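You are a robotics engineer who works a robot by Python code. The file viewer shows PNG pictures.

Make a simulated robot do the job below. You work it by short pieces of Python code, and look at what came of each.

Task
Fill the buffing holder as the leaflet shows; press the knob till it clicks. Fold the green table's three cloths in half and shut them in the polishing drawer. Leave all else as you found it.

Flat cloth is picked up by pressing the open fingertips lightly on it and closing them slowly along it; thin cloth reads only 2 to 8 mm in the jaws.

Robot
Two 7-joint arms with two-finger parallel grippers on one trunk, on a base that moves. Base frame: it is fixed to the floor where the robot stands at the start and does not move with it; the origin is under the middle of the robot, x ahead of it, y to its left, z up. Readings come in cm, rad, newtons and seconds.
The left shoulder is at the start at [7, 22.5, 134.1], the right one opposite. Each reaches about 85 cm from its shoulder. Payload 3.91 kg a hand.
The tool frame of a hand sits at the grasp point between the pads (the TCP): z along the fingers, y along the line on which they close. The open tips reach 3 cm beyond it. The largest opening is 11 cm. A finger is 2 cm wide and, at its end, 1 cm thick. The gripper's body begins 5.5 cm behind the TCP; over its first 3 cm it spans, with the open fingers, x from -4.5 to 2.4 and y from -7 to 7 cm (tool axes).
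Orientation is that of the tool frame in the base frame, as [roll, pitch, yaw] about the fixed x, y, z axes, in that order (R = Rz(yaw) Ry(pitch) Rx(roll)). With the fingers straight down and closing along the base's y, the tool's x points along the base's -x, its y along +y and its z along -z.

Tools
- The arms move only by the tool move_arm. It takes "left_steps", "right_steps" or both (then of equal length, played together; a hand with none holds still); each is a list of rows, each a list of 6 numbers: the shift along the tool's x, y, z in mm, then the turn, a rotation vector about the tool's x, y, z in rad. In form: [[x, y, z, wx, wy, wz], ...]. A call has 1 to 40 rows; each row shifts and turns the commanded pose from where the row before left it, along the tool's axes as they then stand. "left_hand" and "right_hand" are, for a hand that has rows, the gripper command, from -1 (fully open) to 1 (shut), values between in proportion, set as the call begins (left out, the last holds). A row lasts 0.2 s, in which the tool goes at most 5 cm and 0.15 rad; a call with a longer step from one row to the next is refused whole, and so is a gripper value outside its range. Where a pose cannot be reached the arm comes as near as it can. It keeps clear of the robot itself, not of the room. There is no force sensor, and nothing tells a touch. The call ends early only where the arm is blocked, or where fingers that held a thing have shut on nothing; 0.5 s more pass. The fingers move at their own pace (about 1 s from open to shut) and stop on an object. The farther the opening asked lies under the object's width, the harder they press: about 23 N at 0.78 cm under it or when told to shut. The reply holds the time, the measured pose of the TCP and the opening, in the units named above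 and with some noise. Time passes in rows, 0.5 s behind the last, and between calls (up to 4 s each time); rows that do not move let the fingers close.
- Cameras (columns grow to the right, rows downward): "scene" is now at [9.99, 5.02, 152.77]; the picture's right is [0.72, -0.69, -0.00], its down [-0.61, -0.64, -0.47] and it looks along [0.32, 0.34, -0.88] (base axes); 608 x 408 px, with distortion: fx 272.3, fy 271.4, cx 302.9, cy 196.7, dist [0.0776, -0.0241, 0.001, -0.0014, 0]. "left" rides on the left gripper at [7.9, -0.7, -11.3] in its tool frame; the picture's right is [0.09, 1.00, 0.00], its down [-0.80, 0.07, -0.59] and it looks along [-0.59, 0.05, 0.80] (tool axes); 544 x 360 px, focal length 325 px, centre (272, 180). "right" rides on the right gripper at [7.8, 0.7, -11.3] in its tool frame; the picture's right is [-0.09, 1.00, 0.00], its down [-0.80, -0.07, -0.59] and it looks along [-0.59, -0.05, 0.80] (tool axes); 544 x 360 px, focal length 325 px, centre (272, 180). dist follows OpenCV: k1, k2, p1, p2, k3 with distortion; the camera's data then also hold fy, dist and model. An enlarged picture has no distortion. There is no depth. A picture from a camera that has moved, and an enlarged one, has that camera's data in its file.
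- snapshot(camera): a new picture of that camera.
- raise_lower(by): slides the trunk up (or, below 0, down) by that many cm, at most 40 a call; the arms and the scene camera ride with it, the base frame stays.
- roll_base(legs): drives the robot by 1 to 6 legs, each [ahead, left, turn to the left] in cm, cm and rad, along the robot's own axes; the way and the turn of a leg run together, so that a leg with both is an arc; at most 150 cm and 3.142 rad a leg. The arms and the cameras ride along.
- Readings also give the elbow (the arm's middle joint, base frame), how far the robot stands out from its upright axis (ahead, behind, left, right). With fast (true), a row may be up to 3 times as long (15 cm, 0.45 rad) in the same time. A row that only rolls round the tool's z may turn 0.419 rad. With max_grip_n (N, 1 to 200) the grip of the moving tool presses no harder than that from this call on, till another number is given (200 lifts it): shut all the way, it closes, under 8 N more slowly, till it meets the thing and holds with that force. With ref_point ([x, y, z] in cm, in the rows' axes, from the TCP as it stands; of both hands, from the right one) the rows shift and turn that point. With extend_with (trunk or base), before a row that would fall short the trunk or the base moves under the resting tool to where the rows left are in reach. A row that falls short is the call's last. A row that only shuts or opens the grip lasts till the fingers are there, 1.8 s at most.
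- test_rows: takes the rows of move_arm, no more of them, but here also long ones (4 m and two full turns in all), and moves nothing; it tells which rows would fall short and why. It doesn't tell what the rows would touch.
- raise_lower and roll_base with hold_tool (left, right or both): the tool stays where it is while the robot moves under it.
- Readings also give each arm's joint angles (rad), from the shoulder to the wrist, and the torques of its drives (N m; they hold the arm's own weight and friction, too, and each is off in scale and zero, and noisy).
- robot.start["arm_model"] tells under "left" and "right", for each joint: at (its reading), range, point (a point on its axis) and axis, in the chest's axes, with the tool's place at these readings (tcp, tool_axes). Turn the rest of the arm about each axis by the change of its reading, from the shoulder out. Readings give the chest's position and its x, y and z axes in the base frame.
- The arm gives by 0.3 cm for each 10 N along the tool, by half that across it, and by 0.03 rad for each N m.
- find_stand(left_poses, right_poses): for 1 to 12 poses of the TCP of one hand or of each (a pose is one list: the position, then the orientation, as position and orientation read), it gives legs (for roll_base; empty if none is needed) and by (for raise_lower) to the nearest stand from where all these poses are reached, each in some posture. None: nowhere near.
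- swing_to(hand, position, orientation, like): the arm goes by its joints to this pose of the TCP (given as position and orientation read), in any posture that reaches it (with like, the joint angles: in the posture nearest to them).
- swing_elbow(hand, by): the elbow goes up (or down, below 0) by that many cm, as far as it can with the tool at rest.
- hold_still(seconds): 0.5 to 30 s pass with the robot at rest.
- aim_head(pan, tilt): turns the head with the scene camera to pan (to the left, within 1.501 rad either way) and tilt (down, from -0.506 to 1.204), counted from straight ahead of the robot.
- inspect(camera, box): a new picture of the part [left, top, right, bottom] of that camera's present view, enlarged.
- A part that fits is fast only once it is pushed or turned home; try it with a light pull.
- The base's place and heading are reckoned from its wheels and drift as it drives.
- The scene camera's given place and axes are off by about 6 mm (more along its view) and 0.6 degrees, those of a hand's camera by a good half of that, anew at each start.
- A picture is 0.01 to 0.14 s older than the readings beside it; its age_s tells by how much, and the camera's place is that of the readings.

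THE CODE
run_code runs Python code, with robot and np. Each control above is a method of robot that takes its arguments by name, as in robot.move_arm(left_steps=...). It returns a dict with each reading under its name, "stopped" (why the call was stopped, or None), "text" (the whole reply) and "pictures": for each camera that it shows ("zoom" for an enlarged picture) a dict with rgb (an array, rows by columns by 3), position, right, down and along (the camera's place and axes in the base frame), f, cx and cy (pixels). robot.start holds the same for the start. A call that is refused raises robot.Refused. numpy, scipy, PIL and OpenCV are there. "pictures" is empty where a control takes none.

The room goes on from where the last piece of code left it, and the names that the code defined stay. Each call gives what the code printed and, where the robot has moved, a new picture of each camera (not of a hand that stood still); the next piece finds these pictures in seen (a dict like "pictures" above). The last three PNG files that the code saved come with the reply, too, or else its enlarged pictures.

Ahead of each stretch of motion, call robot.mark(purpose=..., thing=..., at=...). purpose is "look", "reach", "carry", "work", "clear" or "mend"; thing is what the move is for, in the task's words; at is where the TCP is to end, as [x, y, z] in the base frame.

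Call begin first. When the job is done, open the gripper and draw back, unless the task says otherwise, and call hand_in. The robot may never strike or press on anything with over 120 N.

Request:
begin()

```text
The code runs in /workdir/runs/start0.
clock: 0.0
left_position: [36.48, 41.0, 89.36]
left_orientation: [-3.14, -0.002, 3.142]
left_gripper_width: 10.99
left_joint angles: [-0.084, -0.068, 0.578, 1.857, -0.058, -1.749, -0.524]
left_joint torques: [7.13, 3.59, 0.29, 8.6, -0.14, -0.16, -0.16]
left_elbow: [6.2, 21.6, 104.09]
right_position: [30.21, 5.69, 86.49]
right_orientation: [-3.142, -0.002, 3.14]
right_gripper_width: 10.99
right_joint angles: [-0.016, 0.056, -0.942, 1.723, 0.215, -1.67, 0.731]
right_joint torques: [3.8, -5.86, 0.19, 8.21, 0.05, -0.08, 0.03]
right_elbow: [7.7, -22.5, 104.1]
trunk travel left (down, up): [-83.6, 10.4]
robot x, y, heading: [-0.16, 0.3, 0.004]
stands out: [42.0, 26.0, 48.0, 29.0]
chest position: [0.29, 0.17, 134.09]
chest axes: [[1.0, 0.0, -0.0022], [0.0, 1.0, -0.0012], [0.0022, 0.0012, 1.0]]
head pan, tilt: [0.803, 1.082]
at 0 s; pictures: scene, right, left
```

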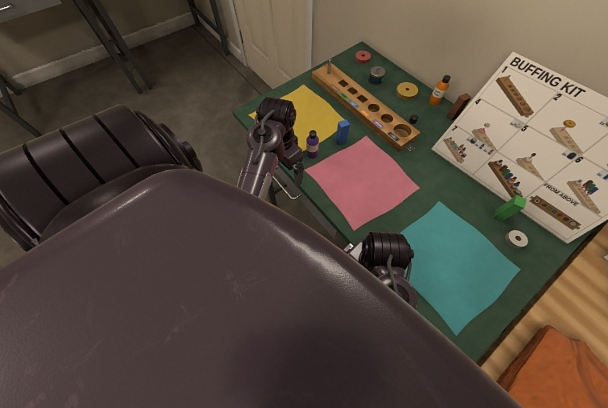

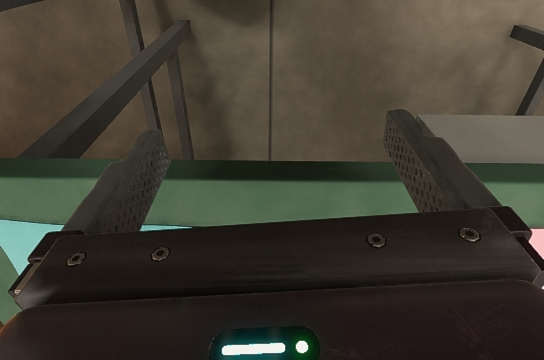

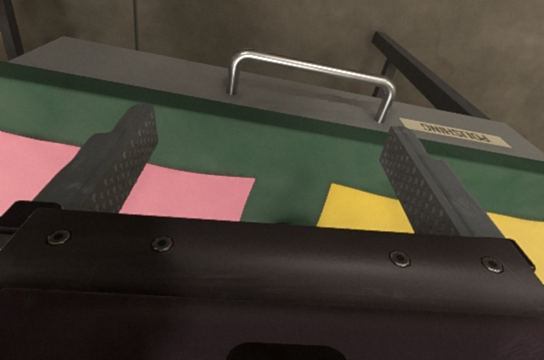

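```python
import json
print(robot.start.keys())
for k,v in robot.start.items():
    if k not in('pictures','text'): print(k,v)
for c,p in robot.start['pictures'].items():
    print(c,{k:v for k,v in p.items() if k!='rgb'})
from PIL import Image
r=robot.inspect(camera='scene',box=[430,40,608,250])
z=r['pictures']['zoom']; print({k:v for k,v in z.items() if k!='rgb'}, z['rgb'].shape)
Image.fromarray(z['rgb']).save('a.png')
r=robot.inspect(camera='scene',box=[290,30,480,180])
Image.fromarray(r['pictures']['zoom']['rgb']).save('b.png')
```

```text
dict_keys(['stopped', 'text', 'clock', 'left_position', 'left_orientation', 'left_gripper_width', 'left_joint angles', 'left_joint torques', 'left_elbow', 'right_position', 'right_orientation', 'right_gripper_width', 'right_joint angles', 'right_joint torques', 'right_elbow', 'trunk travel left (down, up)', 'robot x, y, heading', 'stands out', 'chest position', 'chest axes', 'head pan, tilt', 'pictures', 'arm_model'])
stopped None
clock 0.0
left_position [36.48, 41.0, 89.36]
left_orientation [-3.14, -0.002, 3.142]
left_gripper_width 10.99
left_joint angles [-0.084, -0.068, 0.578, 1.857, -0.058, -1.749, -0.524]
left_joint torques [7.13, 3.59, 0.29, 8.6, -0.14, -0.16, -0.16]
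left_elbow [6.2, 21.6, 104.09]
right_position [30.21, 5.69, 86.49]
right_orientation [-3.142, -0.002, 3.14]
right_gripper_width 10.99
right_joint angles [-0.016, 0.056, -0.942, 1.723, 0.215, -1.67, 0.731]
right_joint torques [3.8, -5.86, 0.19, 8.21, 0.05, -0.08, 0.03]
right_elbow [7.7, -22.5, 104.1]
trunk travel left (down, up) [-83.6, 10.4]
robot x, y, heading [-0.16, 0.3, 0.004]
stands out [42.0, 26.0, 48.0, 29.0]
chest position [0.29, 0.17, 134.09]
chest axes [[1.0, 0.0, -0.0022], [0.0, 1.0, -0.0012], [0.0022, 0.0012, 1.0]]
head pan, tilt [0.803, 1.082]
arm_model {'left': {'at': [-0.08378, -0.06754, 0.57788, 1.85651, -0.05847, -1.74899, -0.52395], 'range': [[-1.15192, 2.96706], [-0.40143, 2.56563], [-2.56563, 2.56563], [0.03491, 2.51327], [-1.46608, 1.46608], [-2.00713, 2.00713], [-3.00197, 3.00197]], 'point': [[6.71, 15.33, 0.05], [6.71, 22.33, 0.06], [5.98, 21.74, -8.89], [5.93, 21.44, -29.98], [29.64, 37.06, -26.81], [36.03, 40.74, -25.46], [36.05, 40.75, -30.96]], 'axis': [[0.0, -1.0, -0.0012], [0.9967, 0.0001, -0.0815], [0.0813, 0.0662, 0.9945], [0.549, -0.8357, 0.0107], [-0.1565, -0.0902, 0.9836], [0.5002, -0.8659, 0.0002], [-0.0031, -0.0016, 1.0]], 'slides': [False, False, False, False, False, False, False], 'tcp': [36.09, 40.77, -44.46], 'tool_axes': [[-1.0, 0.0001, -0.0031], [0.0001, 1.0, 0.0016], [0.0031, 0.0016, -1.0]]}, 'right': {'at': [-0.01518, 0.05533, -0.94265, 1.72194, 0.21415, -1.66976, 0.73147], 'range': [[-1.15192, 2.96706], [-0.40143, 2.56563], [-2.56563, 2.56563], [0.03491, 2.51327], [-1.46608, 1.46608], [-2.00713, 2.00713], [-3.00197, 3.00197]], 'point': [[6.71, -15.67, 0.01], [6.71, -22.67, 0.01], [6.59, -23.15, -8.98], [7.49, -22.67, -30.05], [24.24, 0.46, -29.2], [29.8, 5.43, -28.44], [29.81, 5.45, -33.94]], 'axis': [[0.0, -1.0, -0.0012], [-0.9999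, 0.0, 0.013], [-0.013, -0.0541, -0.9985], [0.8094, -0.5868, 0.0213], [0.0756, 0.0682, -0.9948], [0.6672, -0.7448, -0.0004], [0.0021, 0.0023, -1.0]], 'slides': [False, False, False, False, False, False, False], 'tcp': [29.84, 5.48, -47.44], 'tool_axes': [[-1.0, 0.001, -0.0021], [0.001, 1.0, 0.0023], [0.0021, 0.0023, -1.0]]}}
scene {'position': array([  9.99,   5.02, 152.77]), 'right': array([ 7.196e-01, -6.943e-01, -7.000e-04]), 'down': array([-0.6143, -0.6362, -0.4667]), 'along': array([ 0.3236,  0.3363, -0.8844]), 'f': 272.3, 'cx': 302.9, 'cy': 196.7, 'fy': 271.4, 'dist': array([ 0.0776, -0.0241,  0.001 , -0.0014,  0.    ]), 'model': 'radial', 'age_s': 0.032}
right {'position': array([22.41,  6.34, 97.83]), 'right': array([ 0.0898,  0.9959, -0.0011]), 'down': array([ 0.8025, -0.0718,  0.5925]), 'along': array([ 0.59  , -0.0542, -0.8056]), 'f': 324.6, 'cx': 272.0, 'cy': 180.0, 'age_s': 0.016}
left {'position': array([ 28.55,  40.27, 100.69]), 'right': array([-0.0871,  0.9962, -0.0019]), 'down': array([0.8019, 0.0712, 0.5931]), 'along': array([ 0.591 ,  0.0501, -0.8051]), 'f': 324.6, 'cx': 272.0, 'cy': 180.0, 'age_s': 0.036}
{'position': array([  9.99,   5.02, 152.77]), 'right': array([ 7.196e-01, -6.943e-01, -7.000e-04]), 'down': array([-0.6143, -0.6362, -0.4667]), 'along': array([ 0.3236,  0.3363, -0.8844]), 'f': 543.8, 'cx': -0.1, 'cy': 304.5, 'age_s': 0.032} (410, 608, 3)
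at 0 s; pictures: a.png, b.png
```

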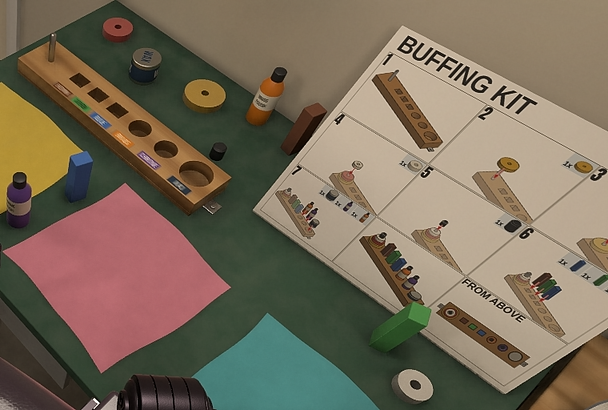

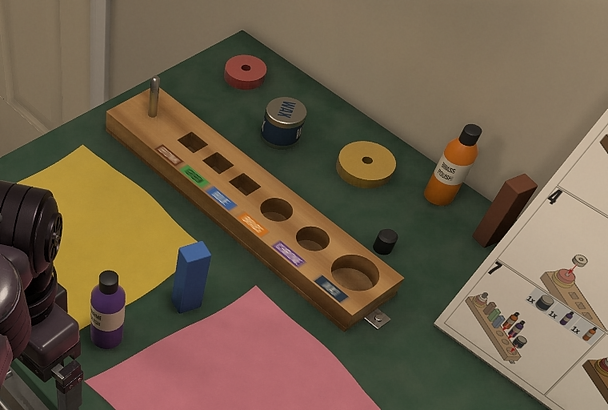

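```python
def zoom(cam,box,name):
    r=robot.inspect(camera=cam,box=box); z=r['pictures']['zoom']
    Image.fromarray(z['rgb']).save(name); return z
S0=robot.start['pictures']['scene']
z1=zoom('scene',[305,35,395,115],'a.png')
z2=zoom('scene',[350,80,440,160],'b.png')
z3=zoom('scene',[400,60,490,140],'c.png')
```

```text
at 0 s; pictures: a.png, b.png, c.png
```

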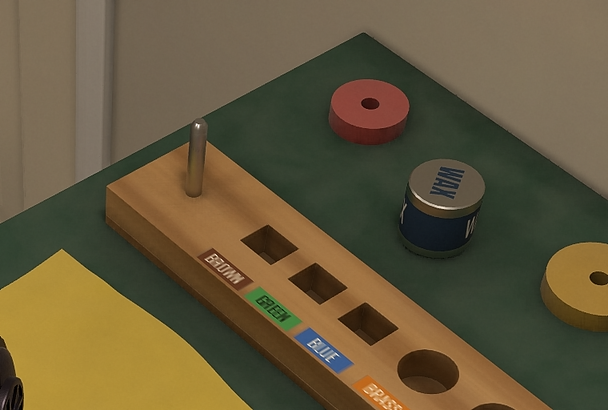

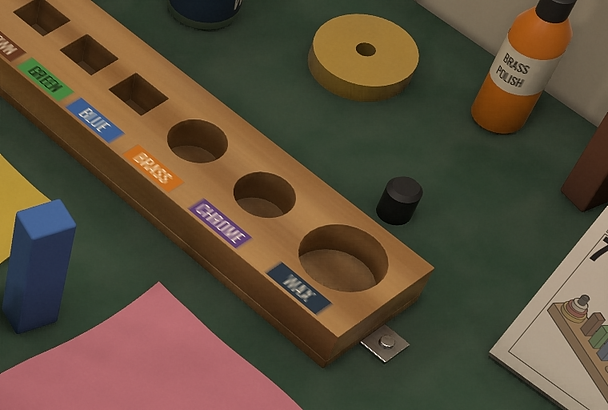

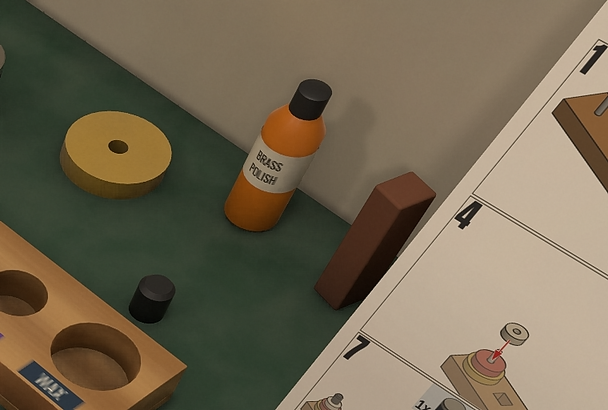

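```python
Z0=[z1,z2,z3]
robot.mark(purpose='look',thing='leaflet',at=[30.2,5.7,86.5])
r=robot.aim_head(pan=0.15,tilt=0.85)
print(r['text'])
```

```text
clock: 1.4
left_position: [36.51, 41.02, 89.36]
left_orientation: [-3.14, -0.002, 3.142]
left_gripper_width: 10.99
left_joint angles: [-0.082, -0.066, 0.578, 1.855, -0.058, -1.751, -0.524]
left_joint torques: [7.1, 3.56, 0.2, 8.54, -0.15, -0.17, -0.16]
left_elbow: [6.2, 21.6, 104.09]
right_position: [30.24, 5.7, 86.5]
right_orientation: [-3.14, -0.004, 3.14]
right_gripper_width: 10.99
right_joint angles: [-0.014, 0.054, -0.942, 1.721, 0.215, -1.672, 0.731]
right_joint torques: [3.59, -5.43, 0.37, 8.07, 0.01, -0.01, 0.01]
right_elbow: [7.7, -22.5, 104.1]
trunk travel left (down, up): [-83.6, 10.4]
robot x, y, heading: [-0.16, 0.3, 0.004]
stands out: [42.0, 26.0, 48.0, 29.0]
chest position: [0.29, 0.17, 134.09]
chest axes: [[1.0, 0.0, -0.0022], [0.0, 1.0, -0.0013], [0.0022, 0.0013, 1.0]]
head pan, tilt: [0.15, 0.852]
at 1 s; pictures: scene
```

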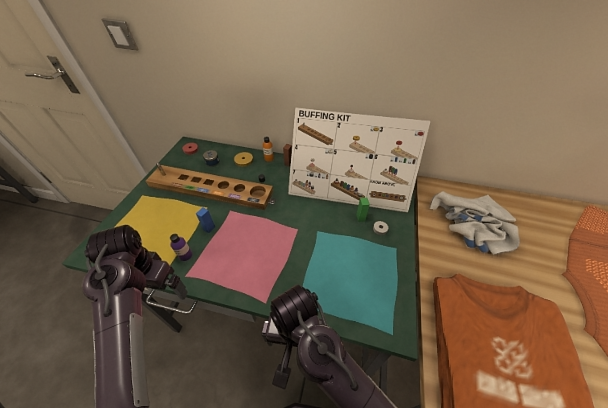

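```python
S1=seen['scene']
print({k:v for k,v in S1.items() if k!='rgb'})
z1=zoom('scene',[285,103,435,215],'a.png')
z2=zoom('scene',[290,118,380,178],'b.png')
z3=zoom('scene',[350,120,440,180],'c.png')
```

```text
{'position': array([ 13.45,   1.42, 154.5 ]), 'right': array([ 1.489e-01, -9.889e-01,  9.000e-04]), 'down': array([-0.745 , -0.1128, -0.6575]), 'along': array([ 0.6503,  0.0972, -0.7535]), 'f': 272.3, 'cx': 302.9, 'cy': 196.7, 'fy': 271.4, 'dist': array([ 0.0776, -0.0241,  0.001 , -0.0014,  0.    ]), 'model': 'radial', 'age_s': 0.032}
at 1 s; pictures: a.png, b.png, c.png
```

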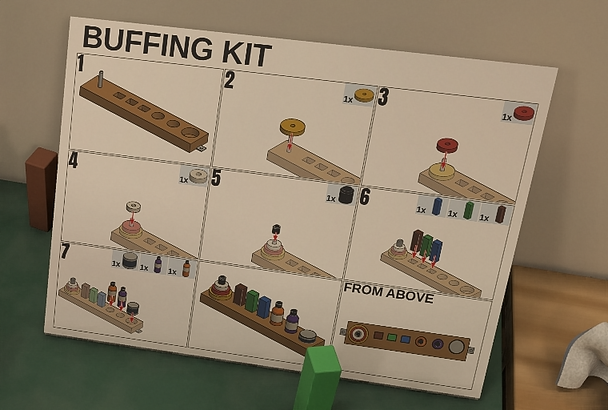

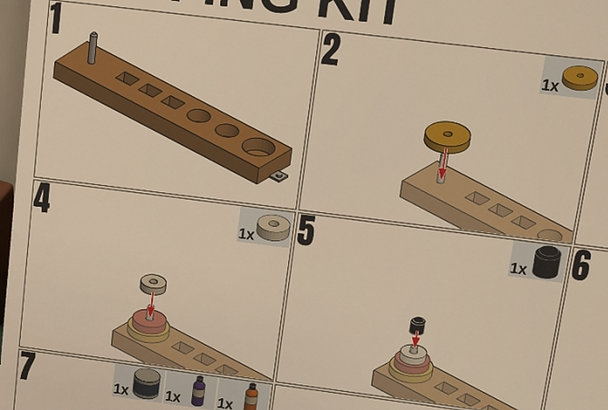

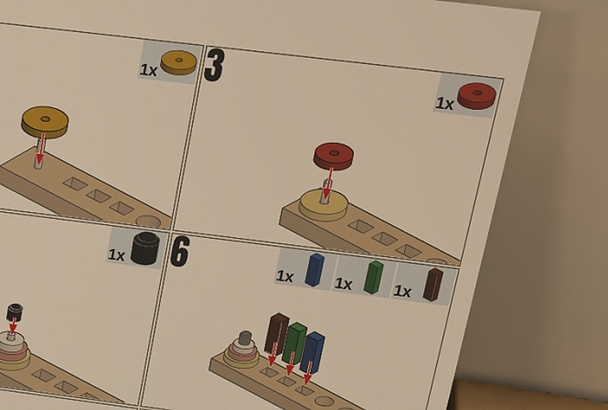

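```python
z1=zoom('scene',[285,143,375,203],'a.png')
z2=zoom('scene',[325,150,420,213],'b.png')
```

```text
at 1 s; pictures: a.png, b.png
```

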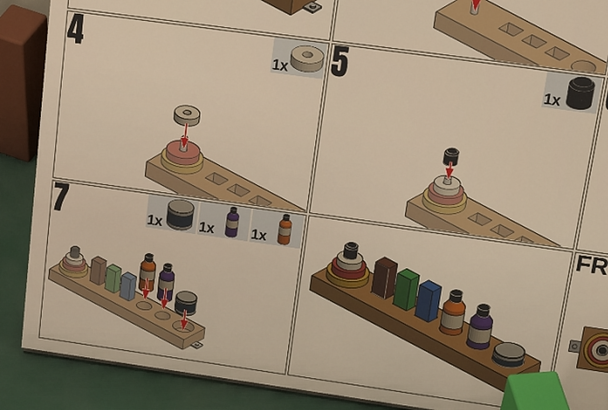

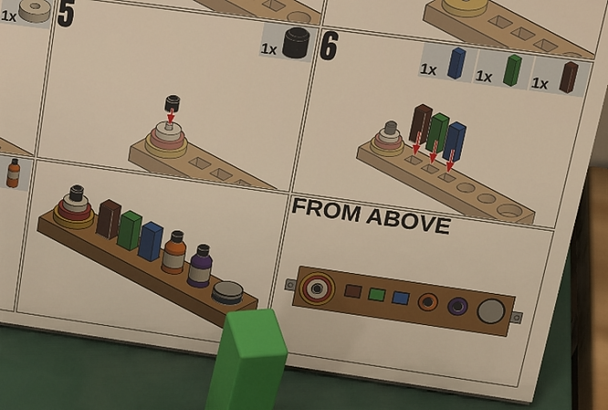

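```python
import cv2
from scipy.spatial.transform import Rotation as Rot
def ray(p,u,v):
    if 'dist' in p and p.get('dist') is not None:
        K=np.array([[p['f'],0,p['cx']],[0,p.get('fy',p['f']),p['cy']],[0,0,1.]])
        x,y=cv2.undistortPoints(np.array([[[u,v]]],float),K,np.array(p['dist'],float))[0,0]
    else:
        x=(u-p['cx'])/p['f']; y=(v-p['cy'])/p['f']
    d=np.array(p['right'])*x+np.array(p['down'])*y+np.array(p['along'])
    return np.array(p['position'],float),d/np.linalg.norm(d)
def onz(p,u,v,z):
    o,d=ray(p,u,v); return o+d*(z-o[2])/d[2]
def proj(p,P):
    d=np.array(P,float)-p['position']; 
    x=d@p['right']/(d@p['along']); y=d@p['down']/(d@p['along'])
    if 'dist' in p:
        k1,k2,p1,p2,k3=p['dist']; r2=x*x+y*y; g=1+k1*r2+k2*r2*r2+k3*r2**3
        x,y=x*g+2*p1*x*y+p2*(r2+2*x*x), y*g+p1*(r2+2*y*y)+2*p2*x*y
    return np.array([p['cx']+p['f']*x,p['cy']+p.get('fy',p['f'])*y])
def tri(obs):
    A=np.zeros((3,3));b=np.zeros(3)
    for p,u,v in obs:
        o,d=ray(p,u,v); M=np.eye(3)-np.outer(d,d); A+=M; b+=M@o
    P=np.linalg.solve(A,b)
    return P,[np.round(proj(p,P)-[u,v],1).tolist() for p,u,v in obs]
np.set_printoptions(precision=2,suppress=True)
A1=zoom('scene',[135,130,235,200],'a.png')
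A2=zoom('scene',[205,128,305,218],'b.png')
A3=zoom('scene',[130,190,280,320],'c.png')
for z in (A1,A2,A3): print(z['f'],z['cx'],z['cy'],z['rgb'].shape)
```

```text
1602.2 982.4 390.1 (410, 608, 3)
1238.7 519.3 312.2 (410, 608, 3)
868.6 607.7 21.3 (410, 608, 3)
at 1 s; pictures: a.png, b.png, c.png
```

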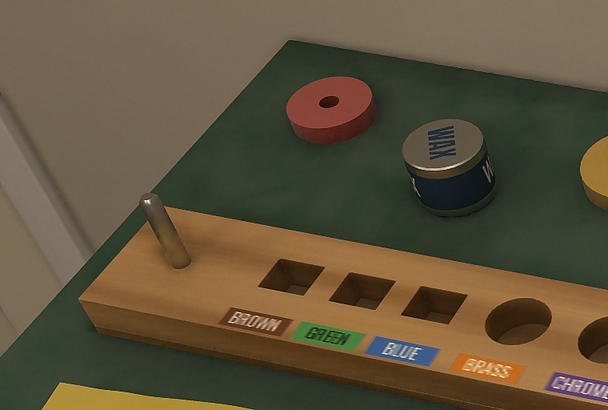

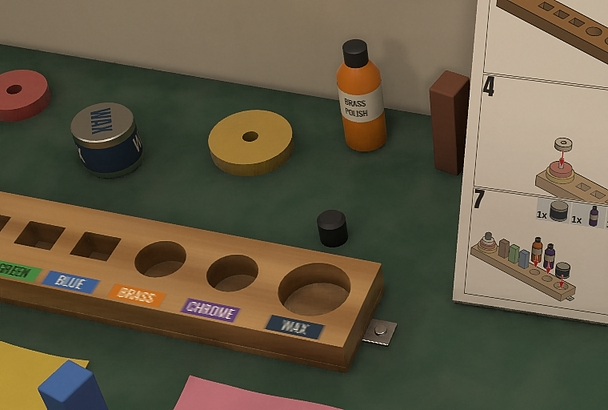

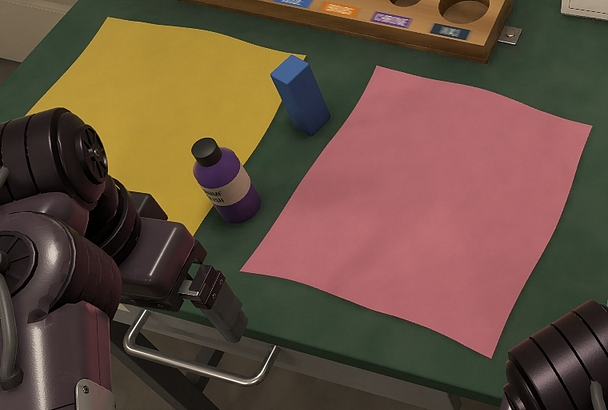

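```python
L0=robot.start['pictures']['left']; R0=robot.start['pictures']['right']
ZL=zoom('left',[200,30,420,200],'a.png')
A4=zoom('scene',[140,255,220,320],'b.png')
A5=zoom('scene',[290,185,430,345],'c.png')
print(tri([(L0,254,178),(A3,240,270)]))
```

```text
(array([43.39, 39.97, 79.87]), [[-1.7, -4.0], [-1.1, -3.6]])
at 1 s; pictures: a.png, b.png, c.png
```

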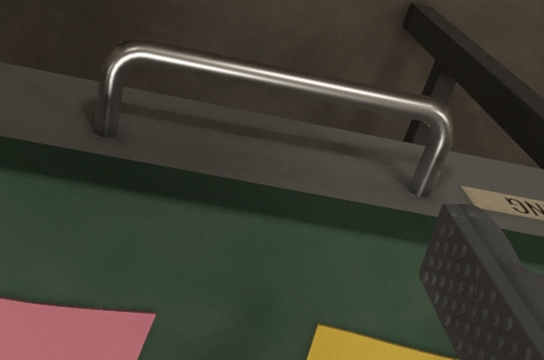

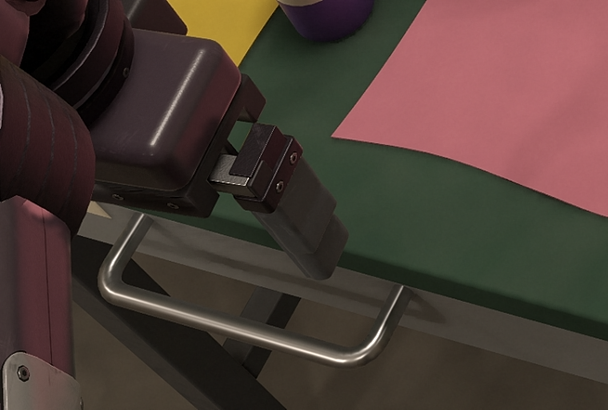

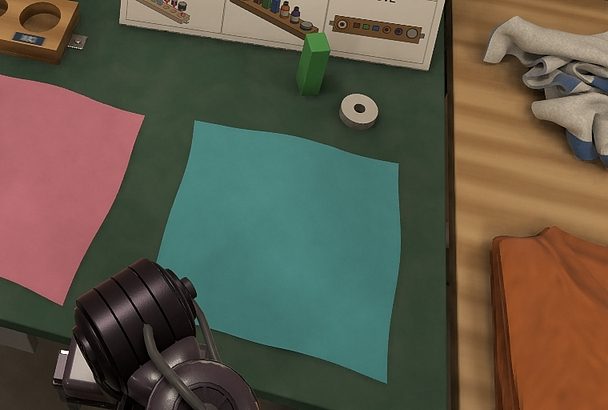

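```python
print('pink',tri([(ZL,156,313),(A4,332,136)]))
print('root1',tri([(ZL,107,133),(A4,402,288)]))
print('root2',tri([(ZL,421,193),(A4,143,217)]))
print('bar1',tri([(ZL,118,58),(A4,360,354)]))
print('bar2',tri([(ZL,436,113),(A4,110,288)]))
for zt in (76,78,80):
  print(zt)
  for n,(p,u,v) in dict(pinkNL=(A3,240,270),pinkFL=(A3,377,66),pinkFR=(A3,592,126),pinkNR=(A3,492,358),yFL=(A3,108,17),yFR=(A3,306,55),
    tFL=(A5,195,121),tFR=(A5,399,164),tNR=(A5,387,383),tabFL=(A1,290,40),tabNL=(S1,63,264),tabNR=(S1,417,360),tabFR=(S1,418,178),
    holderNL=(A1,99,333),holderNR=(A2,346,372),white=(A5,359,115),green=(A5,309,90),brown=(A2,448,168),brass=(A2,365,138),knob=(A2,333,236),ydisc=(A2,252,148),wax=(A1,455,187),red=(A1,334,118),blue=(A3,311,121),purple=(A3,238,205)).items():
    print('  ',n,onz(p,u,v,zt))
```

```text
pink (array([43.45, 40.05, 79.71]), [[-4.1, -9.5], [-2.5, -8.2]])
root1 (array([39.86, 37.47, 71.6 ]), [[-0.8, -7.9], [0.9, -7.6]])
root2 (array([41.44, 51.8 , 71.39]), [[-4.0, -9.9], [-2.6, -9.8]])
bar1 (array([36.52, 37.95, 72.  ]), [[0.2, -8.5], [2.1, -7.5]])
bar2 (array([38.13, 51.99, 70.38]), [[0.1, -7.7], [1.2, -7.4]])
76
   pinkNL [44.61 41.71 76.  ]
   pinkFL [70.5  36.71 76.  ]
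   pinkFR [66.03 10.99 76.  ]
   pinkNR [40.05 15.84 76.  ]
   yFL [72.87 71.13 76.  ]
   yFR [70.83 45.37 76.  ]
   tFL [66.23  4.27 76.  ]
   tFR [ 63.64 -21.93  76.  ]
   tNR [ 37.3  -18.86  76.  ]
   tabFL [109.77  72.07  76.  ]
   tabNL [43.62 79.2  76.  ]
   tabNR [ 32.61 -24.17  76.  ]
   tabFR [ 98.06 -32.77  76.  ]
   holderNL [77.36 70.88 76.  ]
   holderNR [72.77 24.42 76.  ]
   white [ 70.44 -17.21  76.  ]
   green [ 73.6  -10.58  76.  ]
   brown [97.92 20.81 76.  ]
   brass [100.9   29.47  76.  ]
   knob [87.61 29.25 76.  ]
   ydisc [97.88 39.76 76.  ]
   wax [94.91 52.59 76.  ]
   red [101.04  64.56  76.  ]
   blue [62.1  41.37 76.  ]
   purple [51.2  44.87 76.  ]
78
   pinkNL [43.81 40.68 78.  ]
   pinkFL [69.05 35.81 78.  ]
   pinkFR [64.69 10.74 78.  ]
   pinkNR [39.37 15.47 78.  ]
   yFL [71.36 69.35 78.  ]
   yFR [69.37 44.25 78.  ]
   tFL [64.88  4.19 78.  ]
   tFR [ 62.36 -21.34  78.  ]
   tNR [ 36.69 -18.34  78.  ]
   tabFL [107.32  70.27  78.  ]
   tabNL [42.85 77.21 78.  ]
   tabNR [ 32.12 -23.52  78.  ]
   tabFR [ 95.91 -31.9   78.  ]
   holderNL [75.73 69.11 78.  ]
   holderNR [71.26 23.83 78.  ]
   white [ 68.99 -16.73  78.  ]
   green [ 72.07 -10.28  78.  ]
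   brown [95.76 20.32 78.  ]
   brass [98.67 28.76 78.  ]
   knob [85.72 28.54 78.  ]
   ydisc [95.73 38.78 78.  ]
   wax [92.83 51.28 78.  ]
   red [98.81 62.95 78.  ]
   blue [60.86 40.35 78.  ]
   purple [50.23 43.76 78.  ]
80
   pinkNL [43.02 39.66 80.  ]
   pinkFL [67.6  34.91 80.  ]
   pinkFR [63.35 10.5  80.  ]
   pinkNR [38.69 15.1  80.  ]
   yFL [69.85 67.57 80.  ]
   yFR [67.91 43.13 80.  ]
   tFL [63.54  4.12 80.  ]
   tFR [ 61.08 -20.74  80.  ]
   tNR [ 36.09 -17.82  80.  ]
   tabFL [104.86  68.47  80.  ]
   tabNL [42.08 75.23 80.  ]
   tabNR [ 31.63 -22.87  80.  ]
   tabFR [ 93.75 -31.03  80.  ]
   holderNL [74.1  67.34 80.  ]
   holderNR [69.75 23.25 80.  ]
   white [ 67.53 -16.26  80.  ]
   green [70.53 -9.97 80.  ]
   brown [93.61 19.82 80.  ]
   brass [96.44 28.04 80.  ]
   knob [83.83 27.83 80.  ]
   ydisc [93.58 37.81 80.  ]
   wax [90.76 49.98 80.  ]
   red [96.58 61.34 80.  ]
   blue [59.62 39.34 80.  ]
   purple [49.27 42.66 80.  ]
at 1 s; pictures: none, as the robot has not moved
```

```python
B1=zoom('scene',[130,280,440,408],'a.png')
B2=zoom('scene',[0,100,200,408],'b.png')
def Rm(o): return Rot.from_euler('xyz',o).as_matrix()
def state():
    return robot.snapshot(camera='scene')
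st=robot.start
for rows in ([[300,0,0,0,0,0]],[[0,0,100,0,0,0],[100,0,0,0,0,0],[50,0,0,0,0,0],[50,0,0,0,0,0],[50,0,0,0,0,0]]):
    r=robot.test_rows(right_steps=rows); print(r)
```

```text
{'stopped': None, 'text': "right hand would fall short: row 1 (row 1: the arm would meet the robot's body; short by 4.2 cm and 0.0 rad; no clear posture reaches the last pose from here; it does with the base -7.1 cm ahead and 7.1 to the left; it does with the tool turned by [-0.262, 0.0, 0.0] rad about the base axes; with extend_with the robot looks for a place from which the rows are in reach)", 'right hand would fall short': "row 1 (row 1: the arm would meet the robot's body; short by 4.2 cm and 0.0 rad; no clear posture reaches the last pose from here; it does with the base -7.1 cm ahead and 7.1 to the left; it does with the tool turned by [-0.262, 0.0, 0.0] rad about the base axes; with extend_with the robot looks for a place from which the rows are in reach)", 'pictures': {}}
{'stopped': None, 'text': 'every row is in reach', 'every row is in reach': '', 'pictures': {}}
at 1 s; pictures: scene, a.png, b.png
```

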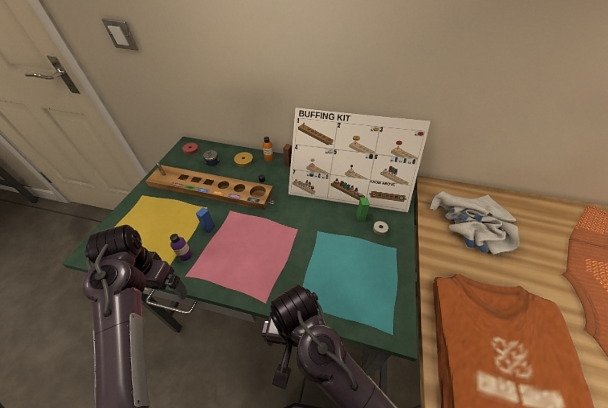

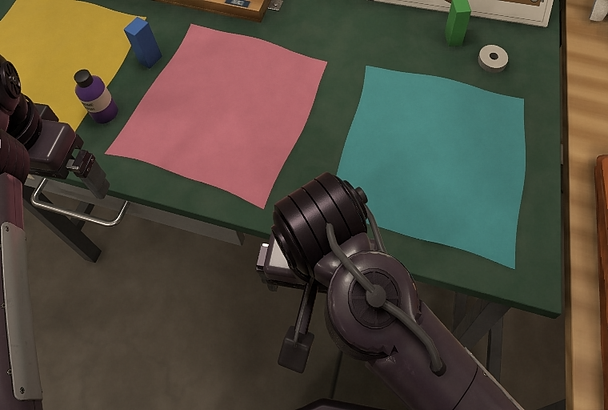

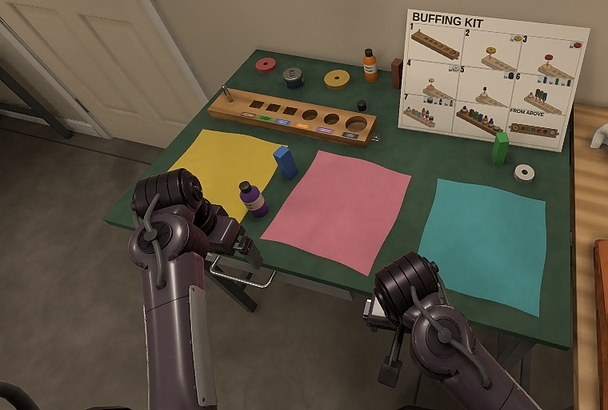

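```python
print(onz(R0,185,28,0),onz(R0,175,50,0),onz(R0,190,158,0),onz(R0,520,32,0), onz(L0,380,38,0),onz(B1,95,260,0), onz(B1,330,395,0),onz(B1,490,390,0))
print(tri([(L0,380,38),(B1,95,260)]))
ZR=zoom('right',[0,0,272,180],'a.png')
ZL2=zoom('left',[272,0,544,180],'b.png')
B3=zoom('scene',[300,320,440,408],'c.png')
```

```text
[ 39.59 -19.64   0.  ] [ 45.1  -23.97   0.  ] [ 81.76 -28.48   0.  ] [49.01 73.53  0.  ] [48.52 73.39  0.  ] [46.11 70.55  0.  ] [26.86  4.96  0.  ] [ 33.25 -31.22   0.  ]
(array([ 52.39,  81.6 , -24.76]), [[1.0, -3.0], [1.6, -3.6]])
at 1 s; pictures: a.png, b.png, c.png
```

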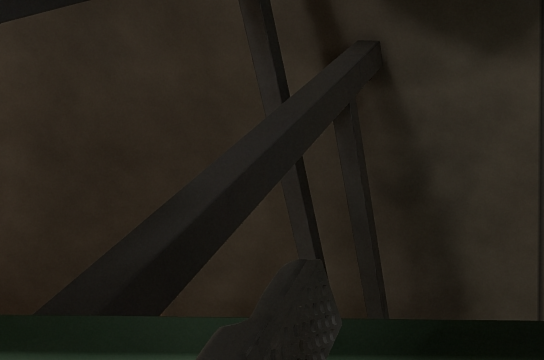

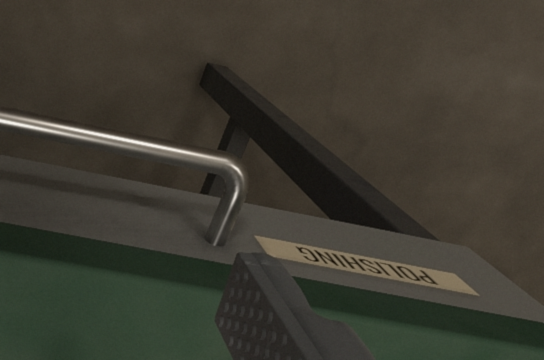

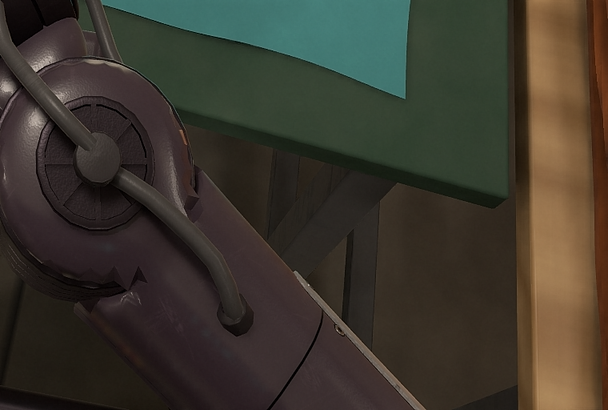

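```python
cur=dict(r_=None)
ST=robot.snapshot(camera='scene'); print(ST.keys())
LAST=dict(robot.start)
def upd(r):
    for k,v in r.items():
        if k not in ('pictures','text'): LAST[k]=v
    return r
upd(ST)
def pose(h):
    return np.array(LAST[h+'_position'],float), Rm(LAST[h+'_orientation'])
RD=np.array([[-1,0,0],[0,1,0],[0,0,-1.]])
def Rz(a): return Rot.from_euler('z',a).as_matrix()
def Ry(a): return Rot.from_euler('y',a).as_matrix()
def Rx(a): return Rot.from_euler('x',a).as_matrix()
def ori(yaw=0,tilt=0,spin=0):
    # degrees; tilt>0: fingers lean toward heading 'yaw'; spin about the tool z
    return Rz(np.radians(yaw))@Ry(-np.radians(tilt))@RD@Rz(np.radians(spin))
def rows_between(poses):
    rows=[]
    for (p0,R0_),(p1,R1_) in zip(poses[:-1],poses[1:]):
        d=R0_.T@(np.array(p1)-np.array(p0))*10
        w=Rot.from_matrix(R0_.T@R1_).as_rotvec()
        rows.append([*map(float,d),*map(float,w)])
    return rows
def trial(h,targets):
    ps=[pose(h)]+[(np.array(p,float),R) for p,R in targets]
    return robot.test_rows(**{h+'_steps':rows_between(ps)})['text']
print(ori(0,30)[:,2])
for z in (70,80,90,95,100,105):
    print(z,trial('right',[([30,0,z],RD),([20,0,z],RD),([15,0,z],RD),([10,0,z],RD),([5,0,z],RD),([0,0,z],RD),([-5,0,z],RD)])[:130])
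```

```text
dict_keys(['stopped', 'text', 'taken', 'pictures'])
[ 0.5   0.   -0.87]
70 right hand would fall short: row 6, 7 (row 6: the arm would meet the robot's body; short by 5.0 cm and 0.0 rad; no clear posture r
80 right hand would fall short: row 6, 7 (row 6: the arm would meet the robot's body; short by 4.5 cm and 0.0 rad; no clear posture r
90 right hand would fall short: row 6, 7 (row 6: the arm would meet the robot's body; short by 4.5 cm and 0.0 rad; no clear posture r
95 right hand would fall short: row 3, 4, 5, 6, 7 (row 3: the arm would meet the robot's body; short by 5.0 cm and 0.0 rad; no clear 
100 right hand would fall short: row 1, 2, 3, 4, 5, 6, 7 (row 1: joint 6 at its end (1 is at the shoulder); short by 1.6 cm and 0.0 ra
105 right hand would fall short: row 1, 2, 3, 4, 5, 6, 7 (row 1: joint 6 at its end (1 is at the shoulder); short by 6.7 cm and 0.0 ra
at 1 s; pictures: scene
```

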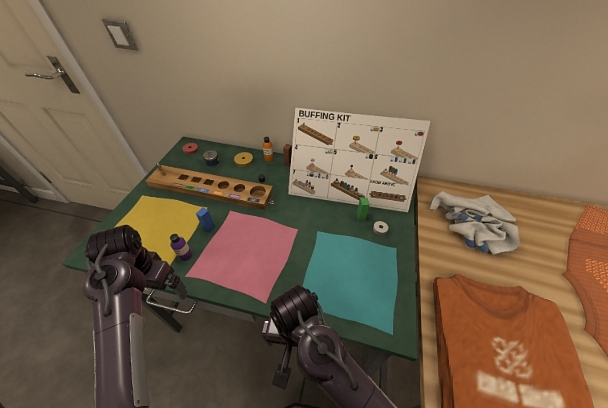

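```python
FR1=zoom('right',[80,115,200,235],'a.png')
FR2=zoom('right',[370,95,510,225],'b.png')
print(FR1['f'],FR1['cx'],FR1['cy'],FR2['f'],FR2['cx'],FR2['cy'])
for yaw in (90,170,-90):
  for z in (55,75):
    R=ori(yaw)
    print(yaw,z,trial('right',[([30,0,80],ori(yaw/2)),([20,0,z],R),([10,0,z],R),([6,0,z],R),([3,0,z],R),([0,0,z],R),([-3,0,z],R),([-6,0,z],R)])[:130])
```

```text
973.8 668.0 195.0 898.9 -193.2 235.4
90 55 right hand would fall short: row 6, 7, 8 (row 6: the arm would meet the robot's body; short by 1.5 cm and 0.0 rad; no clear postur
90 75 right hand would fall short: row 6, 7, 8 (row 6: the arm would meet the robot's body; short by 1.6 cm and 0.0 rad; no clear postur
170 55 right hand would fall short: row 2, 7, 8 (row 2: the arm would meet the robot's body; short by 0.7 cm and 0.035 rad; no clear post
170 75 right hand would fall short: row 7, 8 (row 7: the arm would meet the robot's body; short by 2.4 cm and 0.0 rad; no clear posture r
-90 55 right hand would fall short: row 2, 6, 7, 8 (row 2: the arm would meet the robot's body; short by 1.1 cm and 0.035 rad; no clear p
-90 75 right hand would fall short: row 6, 7, 8 (row 6: the arm would meet the robot's body; short by 2.0 cm and 0.0 rad; no clear postur
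at 1 s; pictures: scene, a.png, b.png
```

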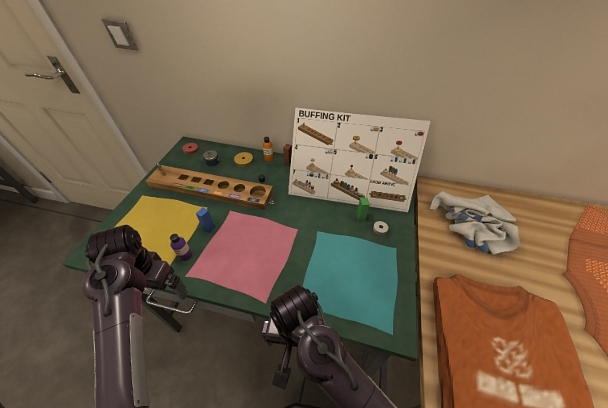

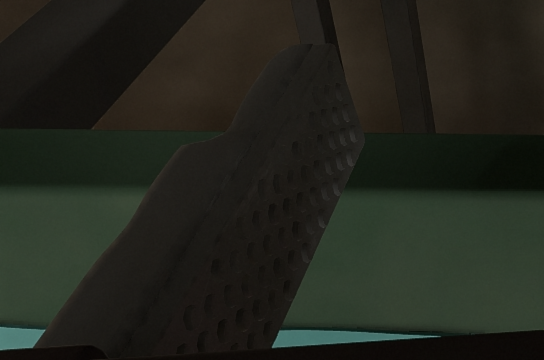

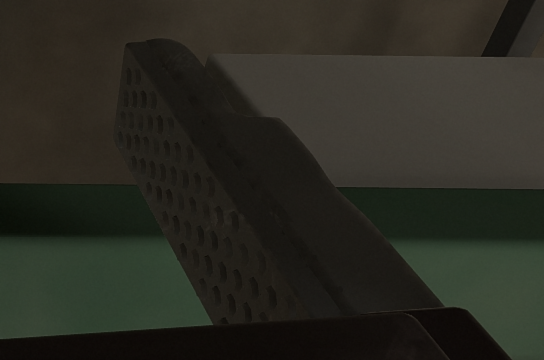

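```python
def toolpt(h,q,st=None):
    p,R=pose(h) if st is None else st
    return p+R@np.array(q,float)
for z,s in ((FR1,-1),(FR2,1)):
    print([proj(z,toolpt('right',[x,s*5.5,3])) for x in (1,-1)])
FL1=zoom('left',[80,90,200,210],'a.png')
FL2=zoom('left',[360,105,500,235],'b.png')
for z,s in ((FL1,-1),(FL2,1)):
    print([proj(z,toolpt('left',[x,s*5.5,3])) for x in (1,-1)])
AM=robot.start['arm_model']
def fk(h,q,all_=False):
    m=AM[h]; R=np.eye(3); t=np.zeros(3); pts=[];axs=[]
    for i in range(7):
        p=np.array(m['point'][i]); a=np.array(m['axis'][i]); a=a/np.linalg.norm(a)
        pts.append(R@p+t); axs.append(R@a)
        Ri=Rot.from_rotvec(a*(q[i]-m['at'][i])).as_matrix()
        t=R@(p-Ri@p)+t; R=R@Ri
    P=R@np.array(m['tcp'])+t; Rt=R@np.array(m['tool_axes']).T
    return (P,Rt,np.array(pts),np.array(axs)) if all_ else (P,Rt)
def ik(h,P,R,q0,it=80):
    rng=np.array(AM[h]['range']); q=np.array(q0,float)
    for k in range(it):
        p,Rt,pts,axs=fk(h,q,True)
        e=np.r_[P-p,30*Rot.from_matrix(R@Rt.T).as_rotvec()]
        if np.linalg.norm(e)<0.02: break
        J=np.vstack([np.cross(axs,p-pts).T,30*axs.T])
        dq=J.T@np.linalg.solve(J@J.T+4*np.eye(6),e)
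        dq*=min(1,0.3/np.abs(dq).max())
        q=np.clip(q+dq,rng[:,0]+0.03,rng[:,1]-0.03)
    return q,np.linalg.norm(e)
def reach(h,stand,P,R,q0=None):
    x,y,th,zc=stand; Rb=Rz(np.radians(th)); c=np.array([x+0.45,y,zc])
    q,e=ik(h,Rb.T@(np.array(P,float)-c),Rb.T@R,AM[h]['at'] if q0 is None else q0)
    pts=fk(h,q,True)[2]
    return q,round(e,2),Rb@pts[3]+c
print(fk('left',AM['left']['at']))
# leaflet corners
print(onz(S1,290,194,80),onz(S1,407,211,80))
```

```text
[array([330.27,  33.33]), array([363.73, 136.07])]
[array([127.27,  35.21]), array([113.9 , 137.13])]
[array([329.31,  60.67]), array([343.33, 169.9 ])]
[array([151.25,  64.97]), array([120.23, 159.05])]
(array([ 36.09,  40.77, -44.46]), array([[-1.,  0.,  0.],
       [ 0.,  1.,  0.],
       [-0.,  0., -1.]]))
[78.34 15.9  80.  ] [ 76.65 -25.38  80.  ]
at 1 s; pictures: a.png, b.png
```

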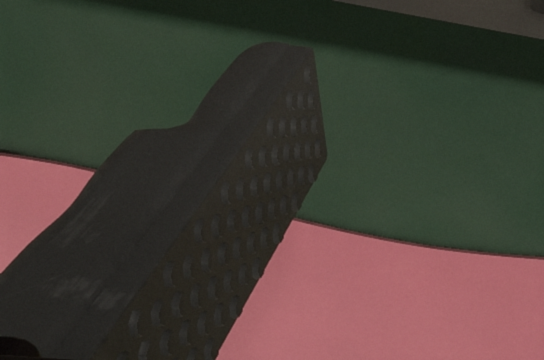

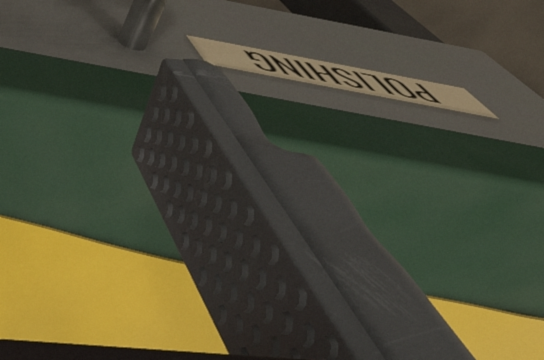

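```python
BL=onz(S1,290,194,80)
o,d=ray(S1,295.5,108)
for t in np.arange(80,100,2.): 
    P=o+d*t; print(P,round(np.linalg.norm(P-BL),1))
tg={'left':dict(yel=([93.6,37.8,83.3],ori(-6)),red=([96.6,61.3,83.3],ori(-6)),redup=([96.6,61.3,95],ori(-6)),sp=([77.5,62,95],ori(-6)),knob=([83.8,27.8,84],ori(-6)),wax=([90.8,50,86],ori(-6)),
     brass=([96.4,28,87],ori(-15,20)),brown=([93.6,19.8,88],ori(-30,20))),
    'right':dict(white=([67.5,-16.3,83.3],ori(0,0)),sp=([77.5,62,89],ori(45,0)),sp2=([77.5,62,95],ori(45,0)),green=([70.5,-10,88],ori(0)),gs=([76,48,88],ori(84)),knob=([83.8,27.8,84],ori(-6)))}
for stand in ((34,35,-3,124),(36,38,0,124),(36,38,3,122),(35,36,4,122)):
    print(stand)
    for h in tg:
        for n,(P,R) in tg[h].items():
            q,e,el=reach(h,stand,P,R); print('  ',h,n,e,q,el)
```

```text
[ 81.    13.62 113.41] 33.6
[ 82.69  13.92 112.39] 32.7
[ 84.38  14.23 111.36] 32.0
[ 86.07  14.53 110.33] 31.3
[ 87.76  14.84 109.31] 30.8
[ 89.45  15.14 108.28] 30.4
[ 91.13  15.45 107.25] 30.1
[ 92.82  15.75 106.22] 30.0
[ 94.51  16.06 105.2 ] 29.9
[ 96.2   16.36 104.17] 30.1
(34, 35, -3, 124)
   left yel 0.01 [ 0.58 -0.17 -0.27  1.07  0.08 -1.68  0.18] [ 59.85  50.33 100.55]
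   left red 0.0 [ 0.59  0.07  0.11  1.09  0.01 -1.68 -0.19] [ 60.72  58.42 100.33]
   left redup 0.0 [ 0.67  0.08  0.1   1.28  0.01 -1.97 -0.19] [ 62.7   58.64 102.02]
   left sp 8.42 [ 0.11  0.02  0.19  2.1  -0.   -1.98 -0.25] [47.72 57.69 94.49]
   left knob 0.0 [ 0.4  -0.23 -0.54  1.31  0.09 -1.77  0.44] [54.69 48.44 98.01]
   left wax 0.0 [ 0.41 -0.03 -0.1   1.43  0.04 -1.84  0.01] [55.96 55.16 97.33]
   left brass 0.0 [ 0.59 -0.22 -0.47  1.11  0.07 -1.4   0.25] [ 59.71  48.64 100.99]
   left brown 0.02 [ 0.63 -0.34 -0.51  1.01 -0.02 -1.37  0.16] [ 59.63  45.11 102.52]
   right white 0.01 [ 0.04  0.07  0.71  1.77  0.1  -1.85 -0.86] [42.54  8.42 94.27]
   right sp 23.3 [ 0.58 -0.37 -0.75  0.87 -0.06 -1.74  0.19] [ 56.88  23.34 101.88]
   right sp2 23.86 [ 0.63 -0.37 -0.81  0.97  0.21 -1.89 -0.02] [ 57.89  23.36 102.7 ]
   right green 0.5 [ 0.03  0.08  0.52  1.92  0.13 -1.98 -0.7 ] [42.38  8.52 94.24]
   right gs 0.98 [ 0.32 -0.37 -0.69  1.37 -0.25 -1.87 -0.5 ] [50.74 23.58 98.43]
   right knob 0.0 [ 0.3  -0.11 -0.41  1.5   0.1  -1.82  0.38] [50.66 15.47 96.12]
(36, 38, 0, 124)
   left yel 0.0 [ 0.58 -0.24 -0.36  1.04  0.08 -1.66  0.25] [ 60.69  52.41 100.95]
   left red 0.0 [ 0.55  0.01  0.01  1.15  0.01 -1.7  -0.13] [60.65 60.65 99.61]
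   left redup 0.29 [ 0.65  0.01  0.01  1.34  0.01 -1.98 -0.13] [ 62.85  60.76 101.34]
   left sp 8.66 [ 0.08  0.    0.05  2.14 -0.   -1.98 -0.15] [47.57 60.49 94.32]
   left knob 0.01 [ 0.41 -0.31 -0.63  1.24  0.07 -1.74  0.51] [55.9  50.23 98.77]
   left wax 0.0 [ 0.39 -0.08 -0.21  1.44  0.04 -1.84  0.08] [56.43 57.61 97.22]
   left brass 0.01 [ 0.61 -0.29 -0.57  1.04  0.06 -1.38  0.33] [ 60.97  50.69 101.84]
   left brown 2.15 [ 0.69 -0.37 -0.61  0.9  -0.23 -1.33  0.43] [ 62.08  48.42 103.96]
   right white 0.0 [ 0.03  0.1   0.86  1.76  0.15 -1.85 -1.01] [45.3  10.89 94.35]
   right sp 13.75 [ 0.49 -0.37 -0.82  1.06  0.09 -1.79  0.08] [ 57.29  27.61 100.48]
   right sp2 14.4 [ 0.58 -0.37 -0.89  1.13  0.38 -1.94 -0.14] [ 59.25  27.7  101.82]
   right green 0.61 [-0.01  0.09  0.67  1.94  0.19 -1.98 -0.85] [44.5  11.3  94.24]
   right gs 0.0 [ 0.19 -0.32 -0.61  1.57 -0.41 -1.94 -0.42] [50.14 25.85 96.72]
   right knob 0.0 [ 0.18 -0.03 -0.34  1.67  0.12 -1.86  0.33] [50.46 16.86 94.88]
(36, 38, 3, 122)
   left yel 0.0 [ 0.63 -0.29 -0.39  1.01  0.06 -1.69  0.26] [ 60.68  52.31 100.05]
   left red 0.0 [ 0.6  -0.02 -0.03  1.12  0.01 -1.73 -0.12] [60.74 60.88 98.57]
   left redup 1.0 [ 0.71 -0.03 -0.03  1.29  0.   -1.98 -0.12] [ 63.11  60.93 100.67]
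   left sp 10.91 [ 0.16 -0.   -0.01  2.12 -0.   -1.98 -0.14] [48.8  60.88 92.78]
   left knob 0.02 [ 0.44 -0.35 -0.65  1.22  0.05 -1.78  0.52] [55.8  49.88 97.63]
   left wax 0.01 [ 0.44 -0.11 -0.25  1.42  0.03 -1.88  0.09] [56.7  57.56 96.03]
   left brass 0.0 [ 0.66 -0.35 -0.59  1.01  0.03 -1.41  0.34] [ 60.9   50.44 101.04]
   left brown 5.57 [ 0.76 -0.37 -0.62  0.85 -0.39 -1.33  0.58] [ 62.84  49.8  103.33]
   right white 0.0 [-0.01  0.13  0.9   1.81  0.25 -1.91 -1.09] [45.66 10.39 92.44]
   right sp 10.99 [ 0.51 -0.37 -0.82  1.12  0.21 -1.85  0.  ] [58.33 28.74 98.8 ]
   right sp2 11.46 [ 0.62 -0.37 -0.88  1.17  0.45 -1.98 -0.17] [ 60.73  28.94 100.55]
   right green 2.72 [-0.01  0.09  0.77  1.99  0.15 -1.98 -0.85] [45.84 11.66 92.25]
   right gs 0.75 [ 0.19 -0.29 -0.6   1.65 -0.31 -1.98 -0.48] [50.88 25.82 94.46]
   right knob 0.0 [ 0.16  0.   -0.3   1.76  0.14 -1.92  0.32] [51.14 16.66 92.74]
(35, 36, 4, 122)
   left yel 0.0 [ 0.65 -0.29 -0.36  0.97  0.06 -1.68  0.22] [ 60.09  50.97 100.54]
   left red 0.01 [ 0.66 -0.02 -0.02  1.03 -0.   -1.7  -0.15] [60.67 59.67 99.71]
   left redup 0.01 [ 0.76 -0.02 -0.02  1.21 -0.   -1.97 -0.15] [ 62.72  59.76 101.74]
   left sp 10.43 [ 0.2   0.    0.02  2.07 -0.   -1.98 -0.19] [48.62 59.42 93.1 ]
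   left knob 0.01 [ 0.45 -0.34 -0.63  1.22  0.05 -1.78  0.48] [54.85 48.61 97.61]
   left wax 0.01 [ 0.48 -0.11 -0.22  1.37  0.02 -1.86  0.05] [56.27 56.09 96.55]
   left brass 0.0 [ 0.67 -0.34 -0.55  1.    0.03 -1.4   0.29] [ 59.93  49.05 101.19]
   left brown 4.78 [ 0.76 -0.37 -0.59  0.85 -0.38 -1.33  0.52] [ 61.61  48.3  103.28]
   right white 0.02 [-0.03  0.1   0.87  1.85  0.27 -1.92 -1.06] [44.44  9.29 92.3 ]
   right sp 14.23 [ 0.56 -0.37 -0.76  1.04  0.14 -1.82  0.06] [58.66 27.13 99.55]
   right sp2 14.79 [ 0.66 -0.37 -0.83  1.09  0.44 -1.97 -0.16] [ 60.82  27.38 101.3 ]
   right green 2.82 [-0.02  0.08  0.74  2.02  0.15 -1.98 -0.8 ] [44.82 10.37 92.16]
   right gs 0.15 [ 0.23 -0.33 -0.57  1.57 -0.36 -1.98 -0.42] [51.14 25.3  95.21]
   right knob 0.0 [ 0.2  -0.01 -0.32  1.71  0.15 -1.91  0.35] [51.49 15.47 93.01]
at 1 s; pictures: none, as the robot has not moved
```

```python
def best(h,stand,P,R):
    out=[]
    for q0 in (AM[h]['at'],[0.5,0.0,0,1.2,0,-1.6,0],[0.8,-0.2,-1.0,1.2,0,-1.2,0],[0.5,0.5,-0.5,1.3,0.5,-1.4,0]):
        out.append(reach(h,stand,P,R,q0))
    return min(out,key=lambda a:a[1])
def tcp_for(tip,R,back=2.5): return np.array(tip,float)-R[:,2]*back
for stand in ((36,35,0,130),(37,36,0,126),(35,35,5,128),(33,33,10,128)):
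    print(stand)
    for yaw,tilt in ((60,20),(70,30),(80,30),(70,40),(90,40)):
        R=ori(yaw,tilt)
        print('  white@sp',yaw,tilt,[best('right',stand,tcp_for([77.5,62,z],R),R)[1] for z in (86,92)])
    for n,P,yaw in (('yel',[93.6,37.8,81],-15),('red',[96.6,61.3,81],0),('sp',[77.5,62,91],0)):
        print('  ',n,[best('left',stand,tcp_for(P,ori(yaw,t)),ori(yaw,t))[1] for t in (0,10,20)])
```

```text
(36, 35, 0, 130)
  white@sp 60 20 [np.float64(2.11), np.float64(5.15)]
  white@sp 70 30 [np.float64(0.0), np.float64(0.93)]
  white@sp 80 30 [np.float64(0.33), np.float64(3.0)]
  white@sp 70 40 [np.float64(0.0), np.float64(0.0)]
  white@sp 90 40 [np.float64(0.02), np.float64(0.05)]
   yel [np.float64(0.0), np.float64(0.0), np.float64(0.0)]
   red [np.float64(0.0), np.float64(0.0), np.float64(0.0)]
   sp [np.float64(0.11), np.float64(0.0), np.float64(0.0)]
(37, 36, 0, 126)
  white@sp 60 20 [np.float64(1.75), np.float64(5.46)]
  white@sp 70 30 [np.float64(0.0), np.float64(3.18)]
  white@sp 80 30 [np.float64(1.33), np.float64(8.9)]
  white@sp 70 40 [np.float64(0.0), np.float64(0.0)]
  white@sp 90 40 [np.float64(0.03), np.float64(0.04)]
   yel [np.float64(0.0), np.float64(0.0), np.float64(0.0)]
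   red [np.float64(0.0), np.float64(0.0), np.float64(0.0)]
   sp [np.float64(4.54), np.float64(0.0), np.float64(0.0)]
(35, 35, 5, 128)
  white@sp 60 20 [np.float64(0.0), np.float64(2.76)]
  white@sp 70 30 [np.float64(0.0), np.float64(0.49)]
  white@sp 80 30 [np.float64(0.09), np.float64(3.85)]
  white@sp 70 40 [np.float64(0.0), np.float64(0.0)]
  white@sp 90 40 [np.float64(0.02), np.float64(0.02)]
   yel [np.float64(0.0), np.float64(0.0), np.float64(0.0)]
   red [np.float64(0.0), np.float64(0.0), np.float64(0.0)]
   sp [np.float64(1.93), np.float64(0.0), np.float64(0.0)]
(33, 33, 10, 128)
  white@sp 60 20 [np.float64(0.0), np.float64(2.01)]
  white@sp 70 30 [np.float64(0.0), np.float64(0.11)]
  white@sp 80 30 [np.float64(0.0), np.float64(2.18)]
  white@sp 70 40 [np.float64(0.0), np.float64(0.0)]
  white@sp 90 40 [np.float64(0.0), np.float64(0.02)]
   yel [np.float64(0.63), np.float64(0.0), np.float64(0.0)]
   red [np.float64(0.01), np.float64(0.0), np.float64(0.0)]
   sp [np.float64(1.03), np.float64(0.0), np.float64(0.0)]
at 1 s; pictures: none, as the robot has not moved
```

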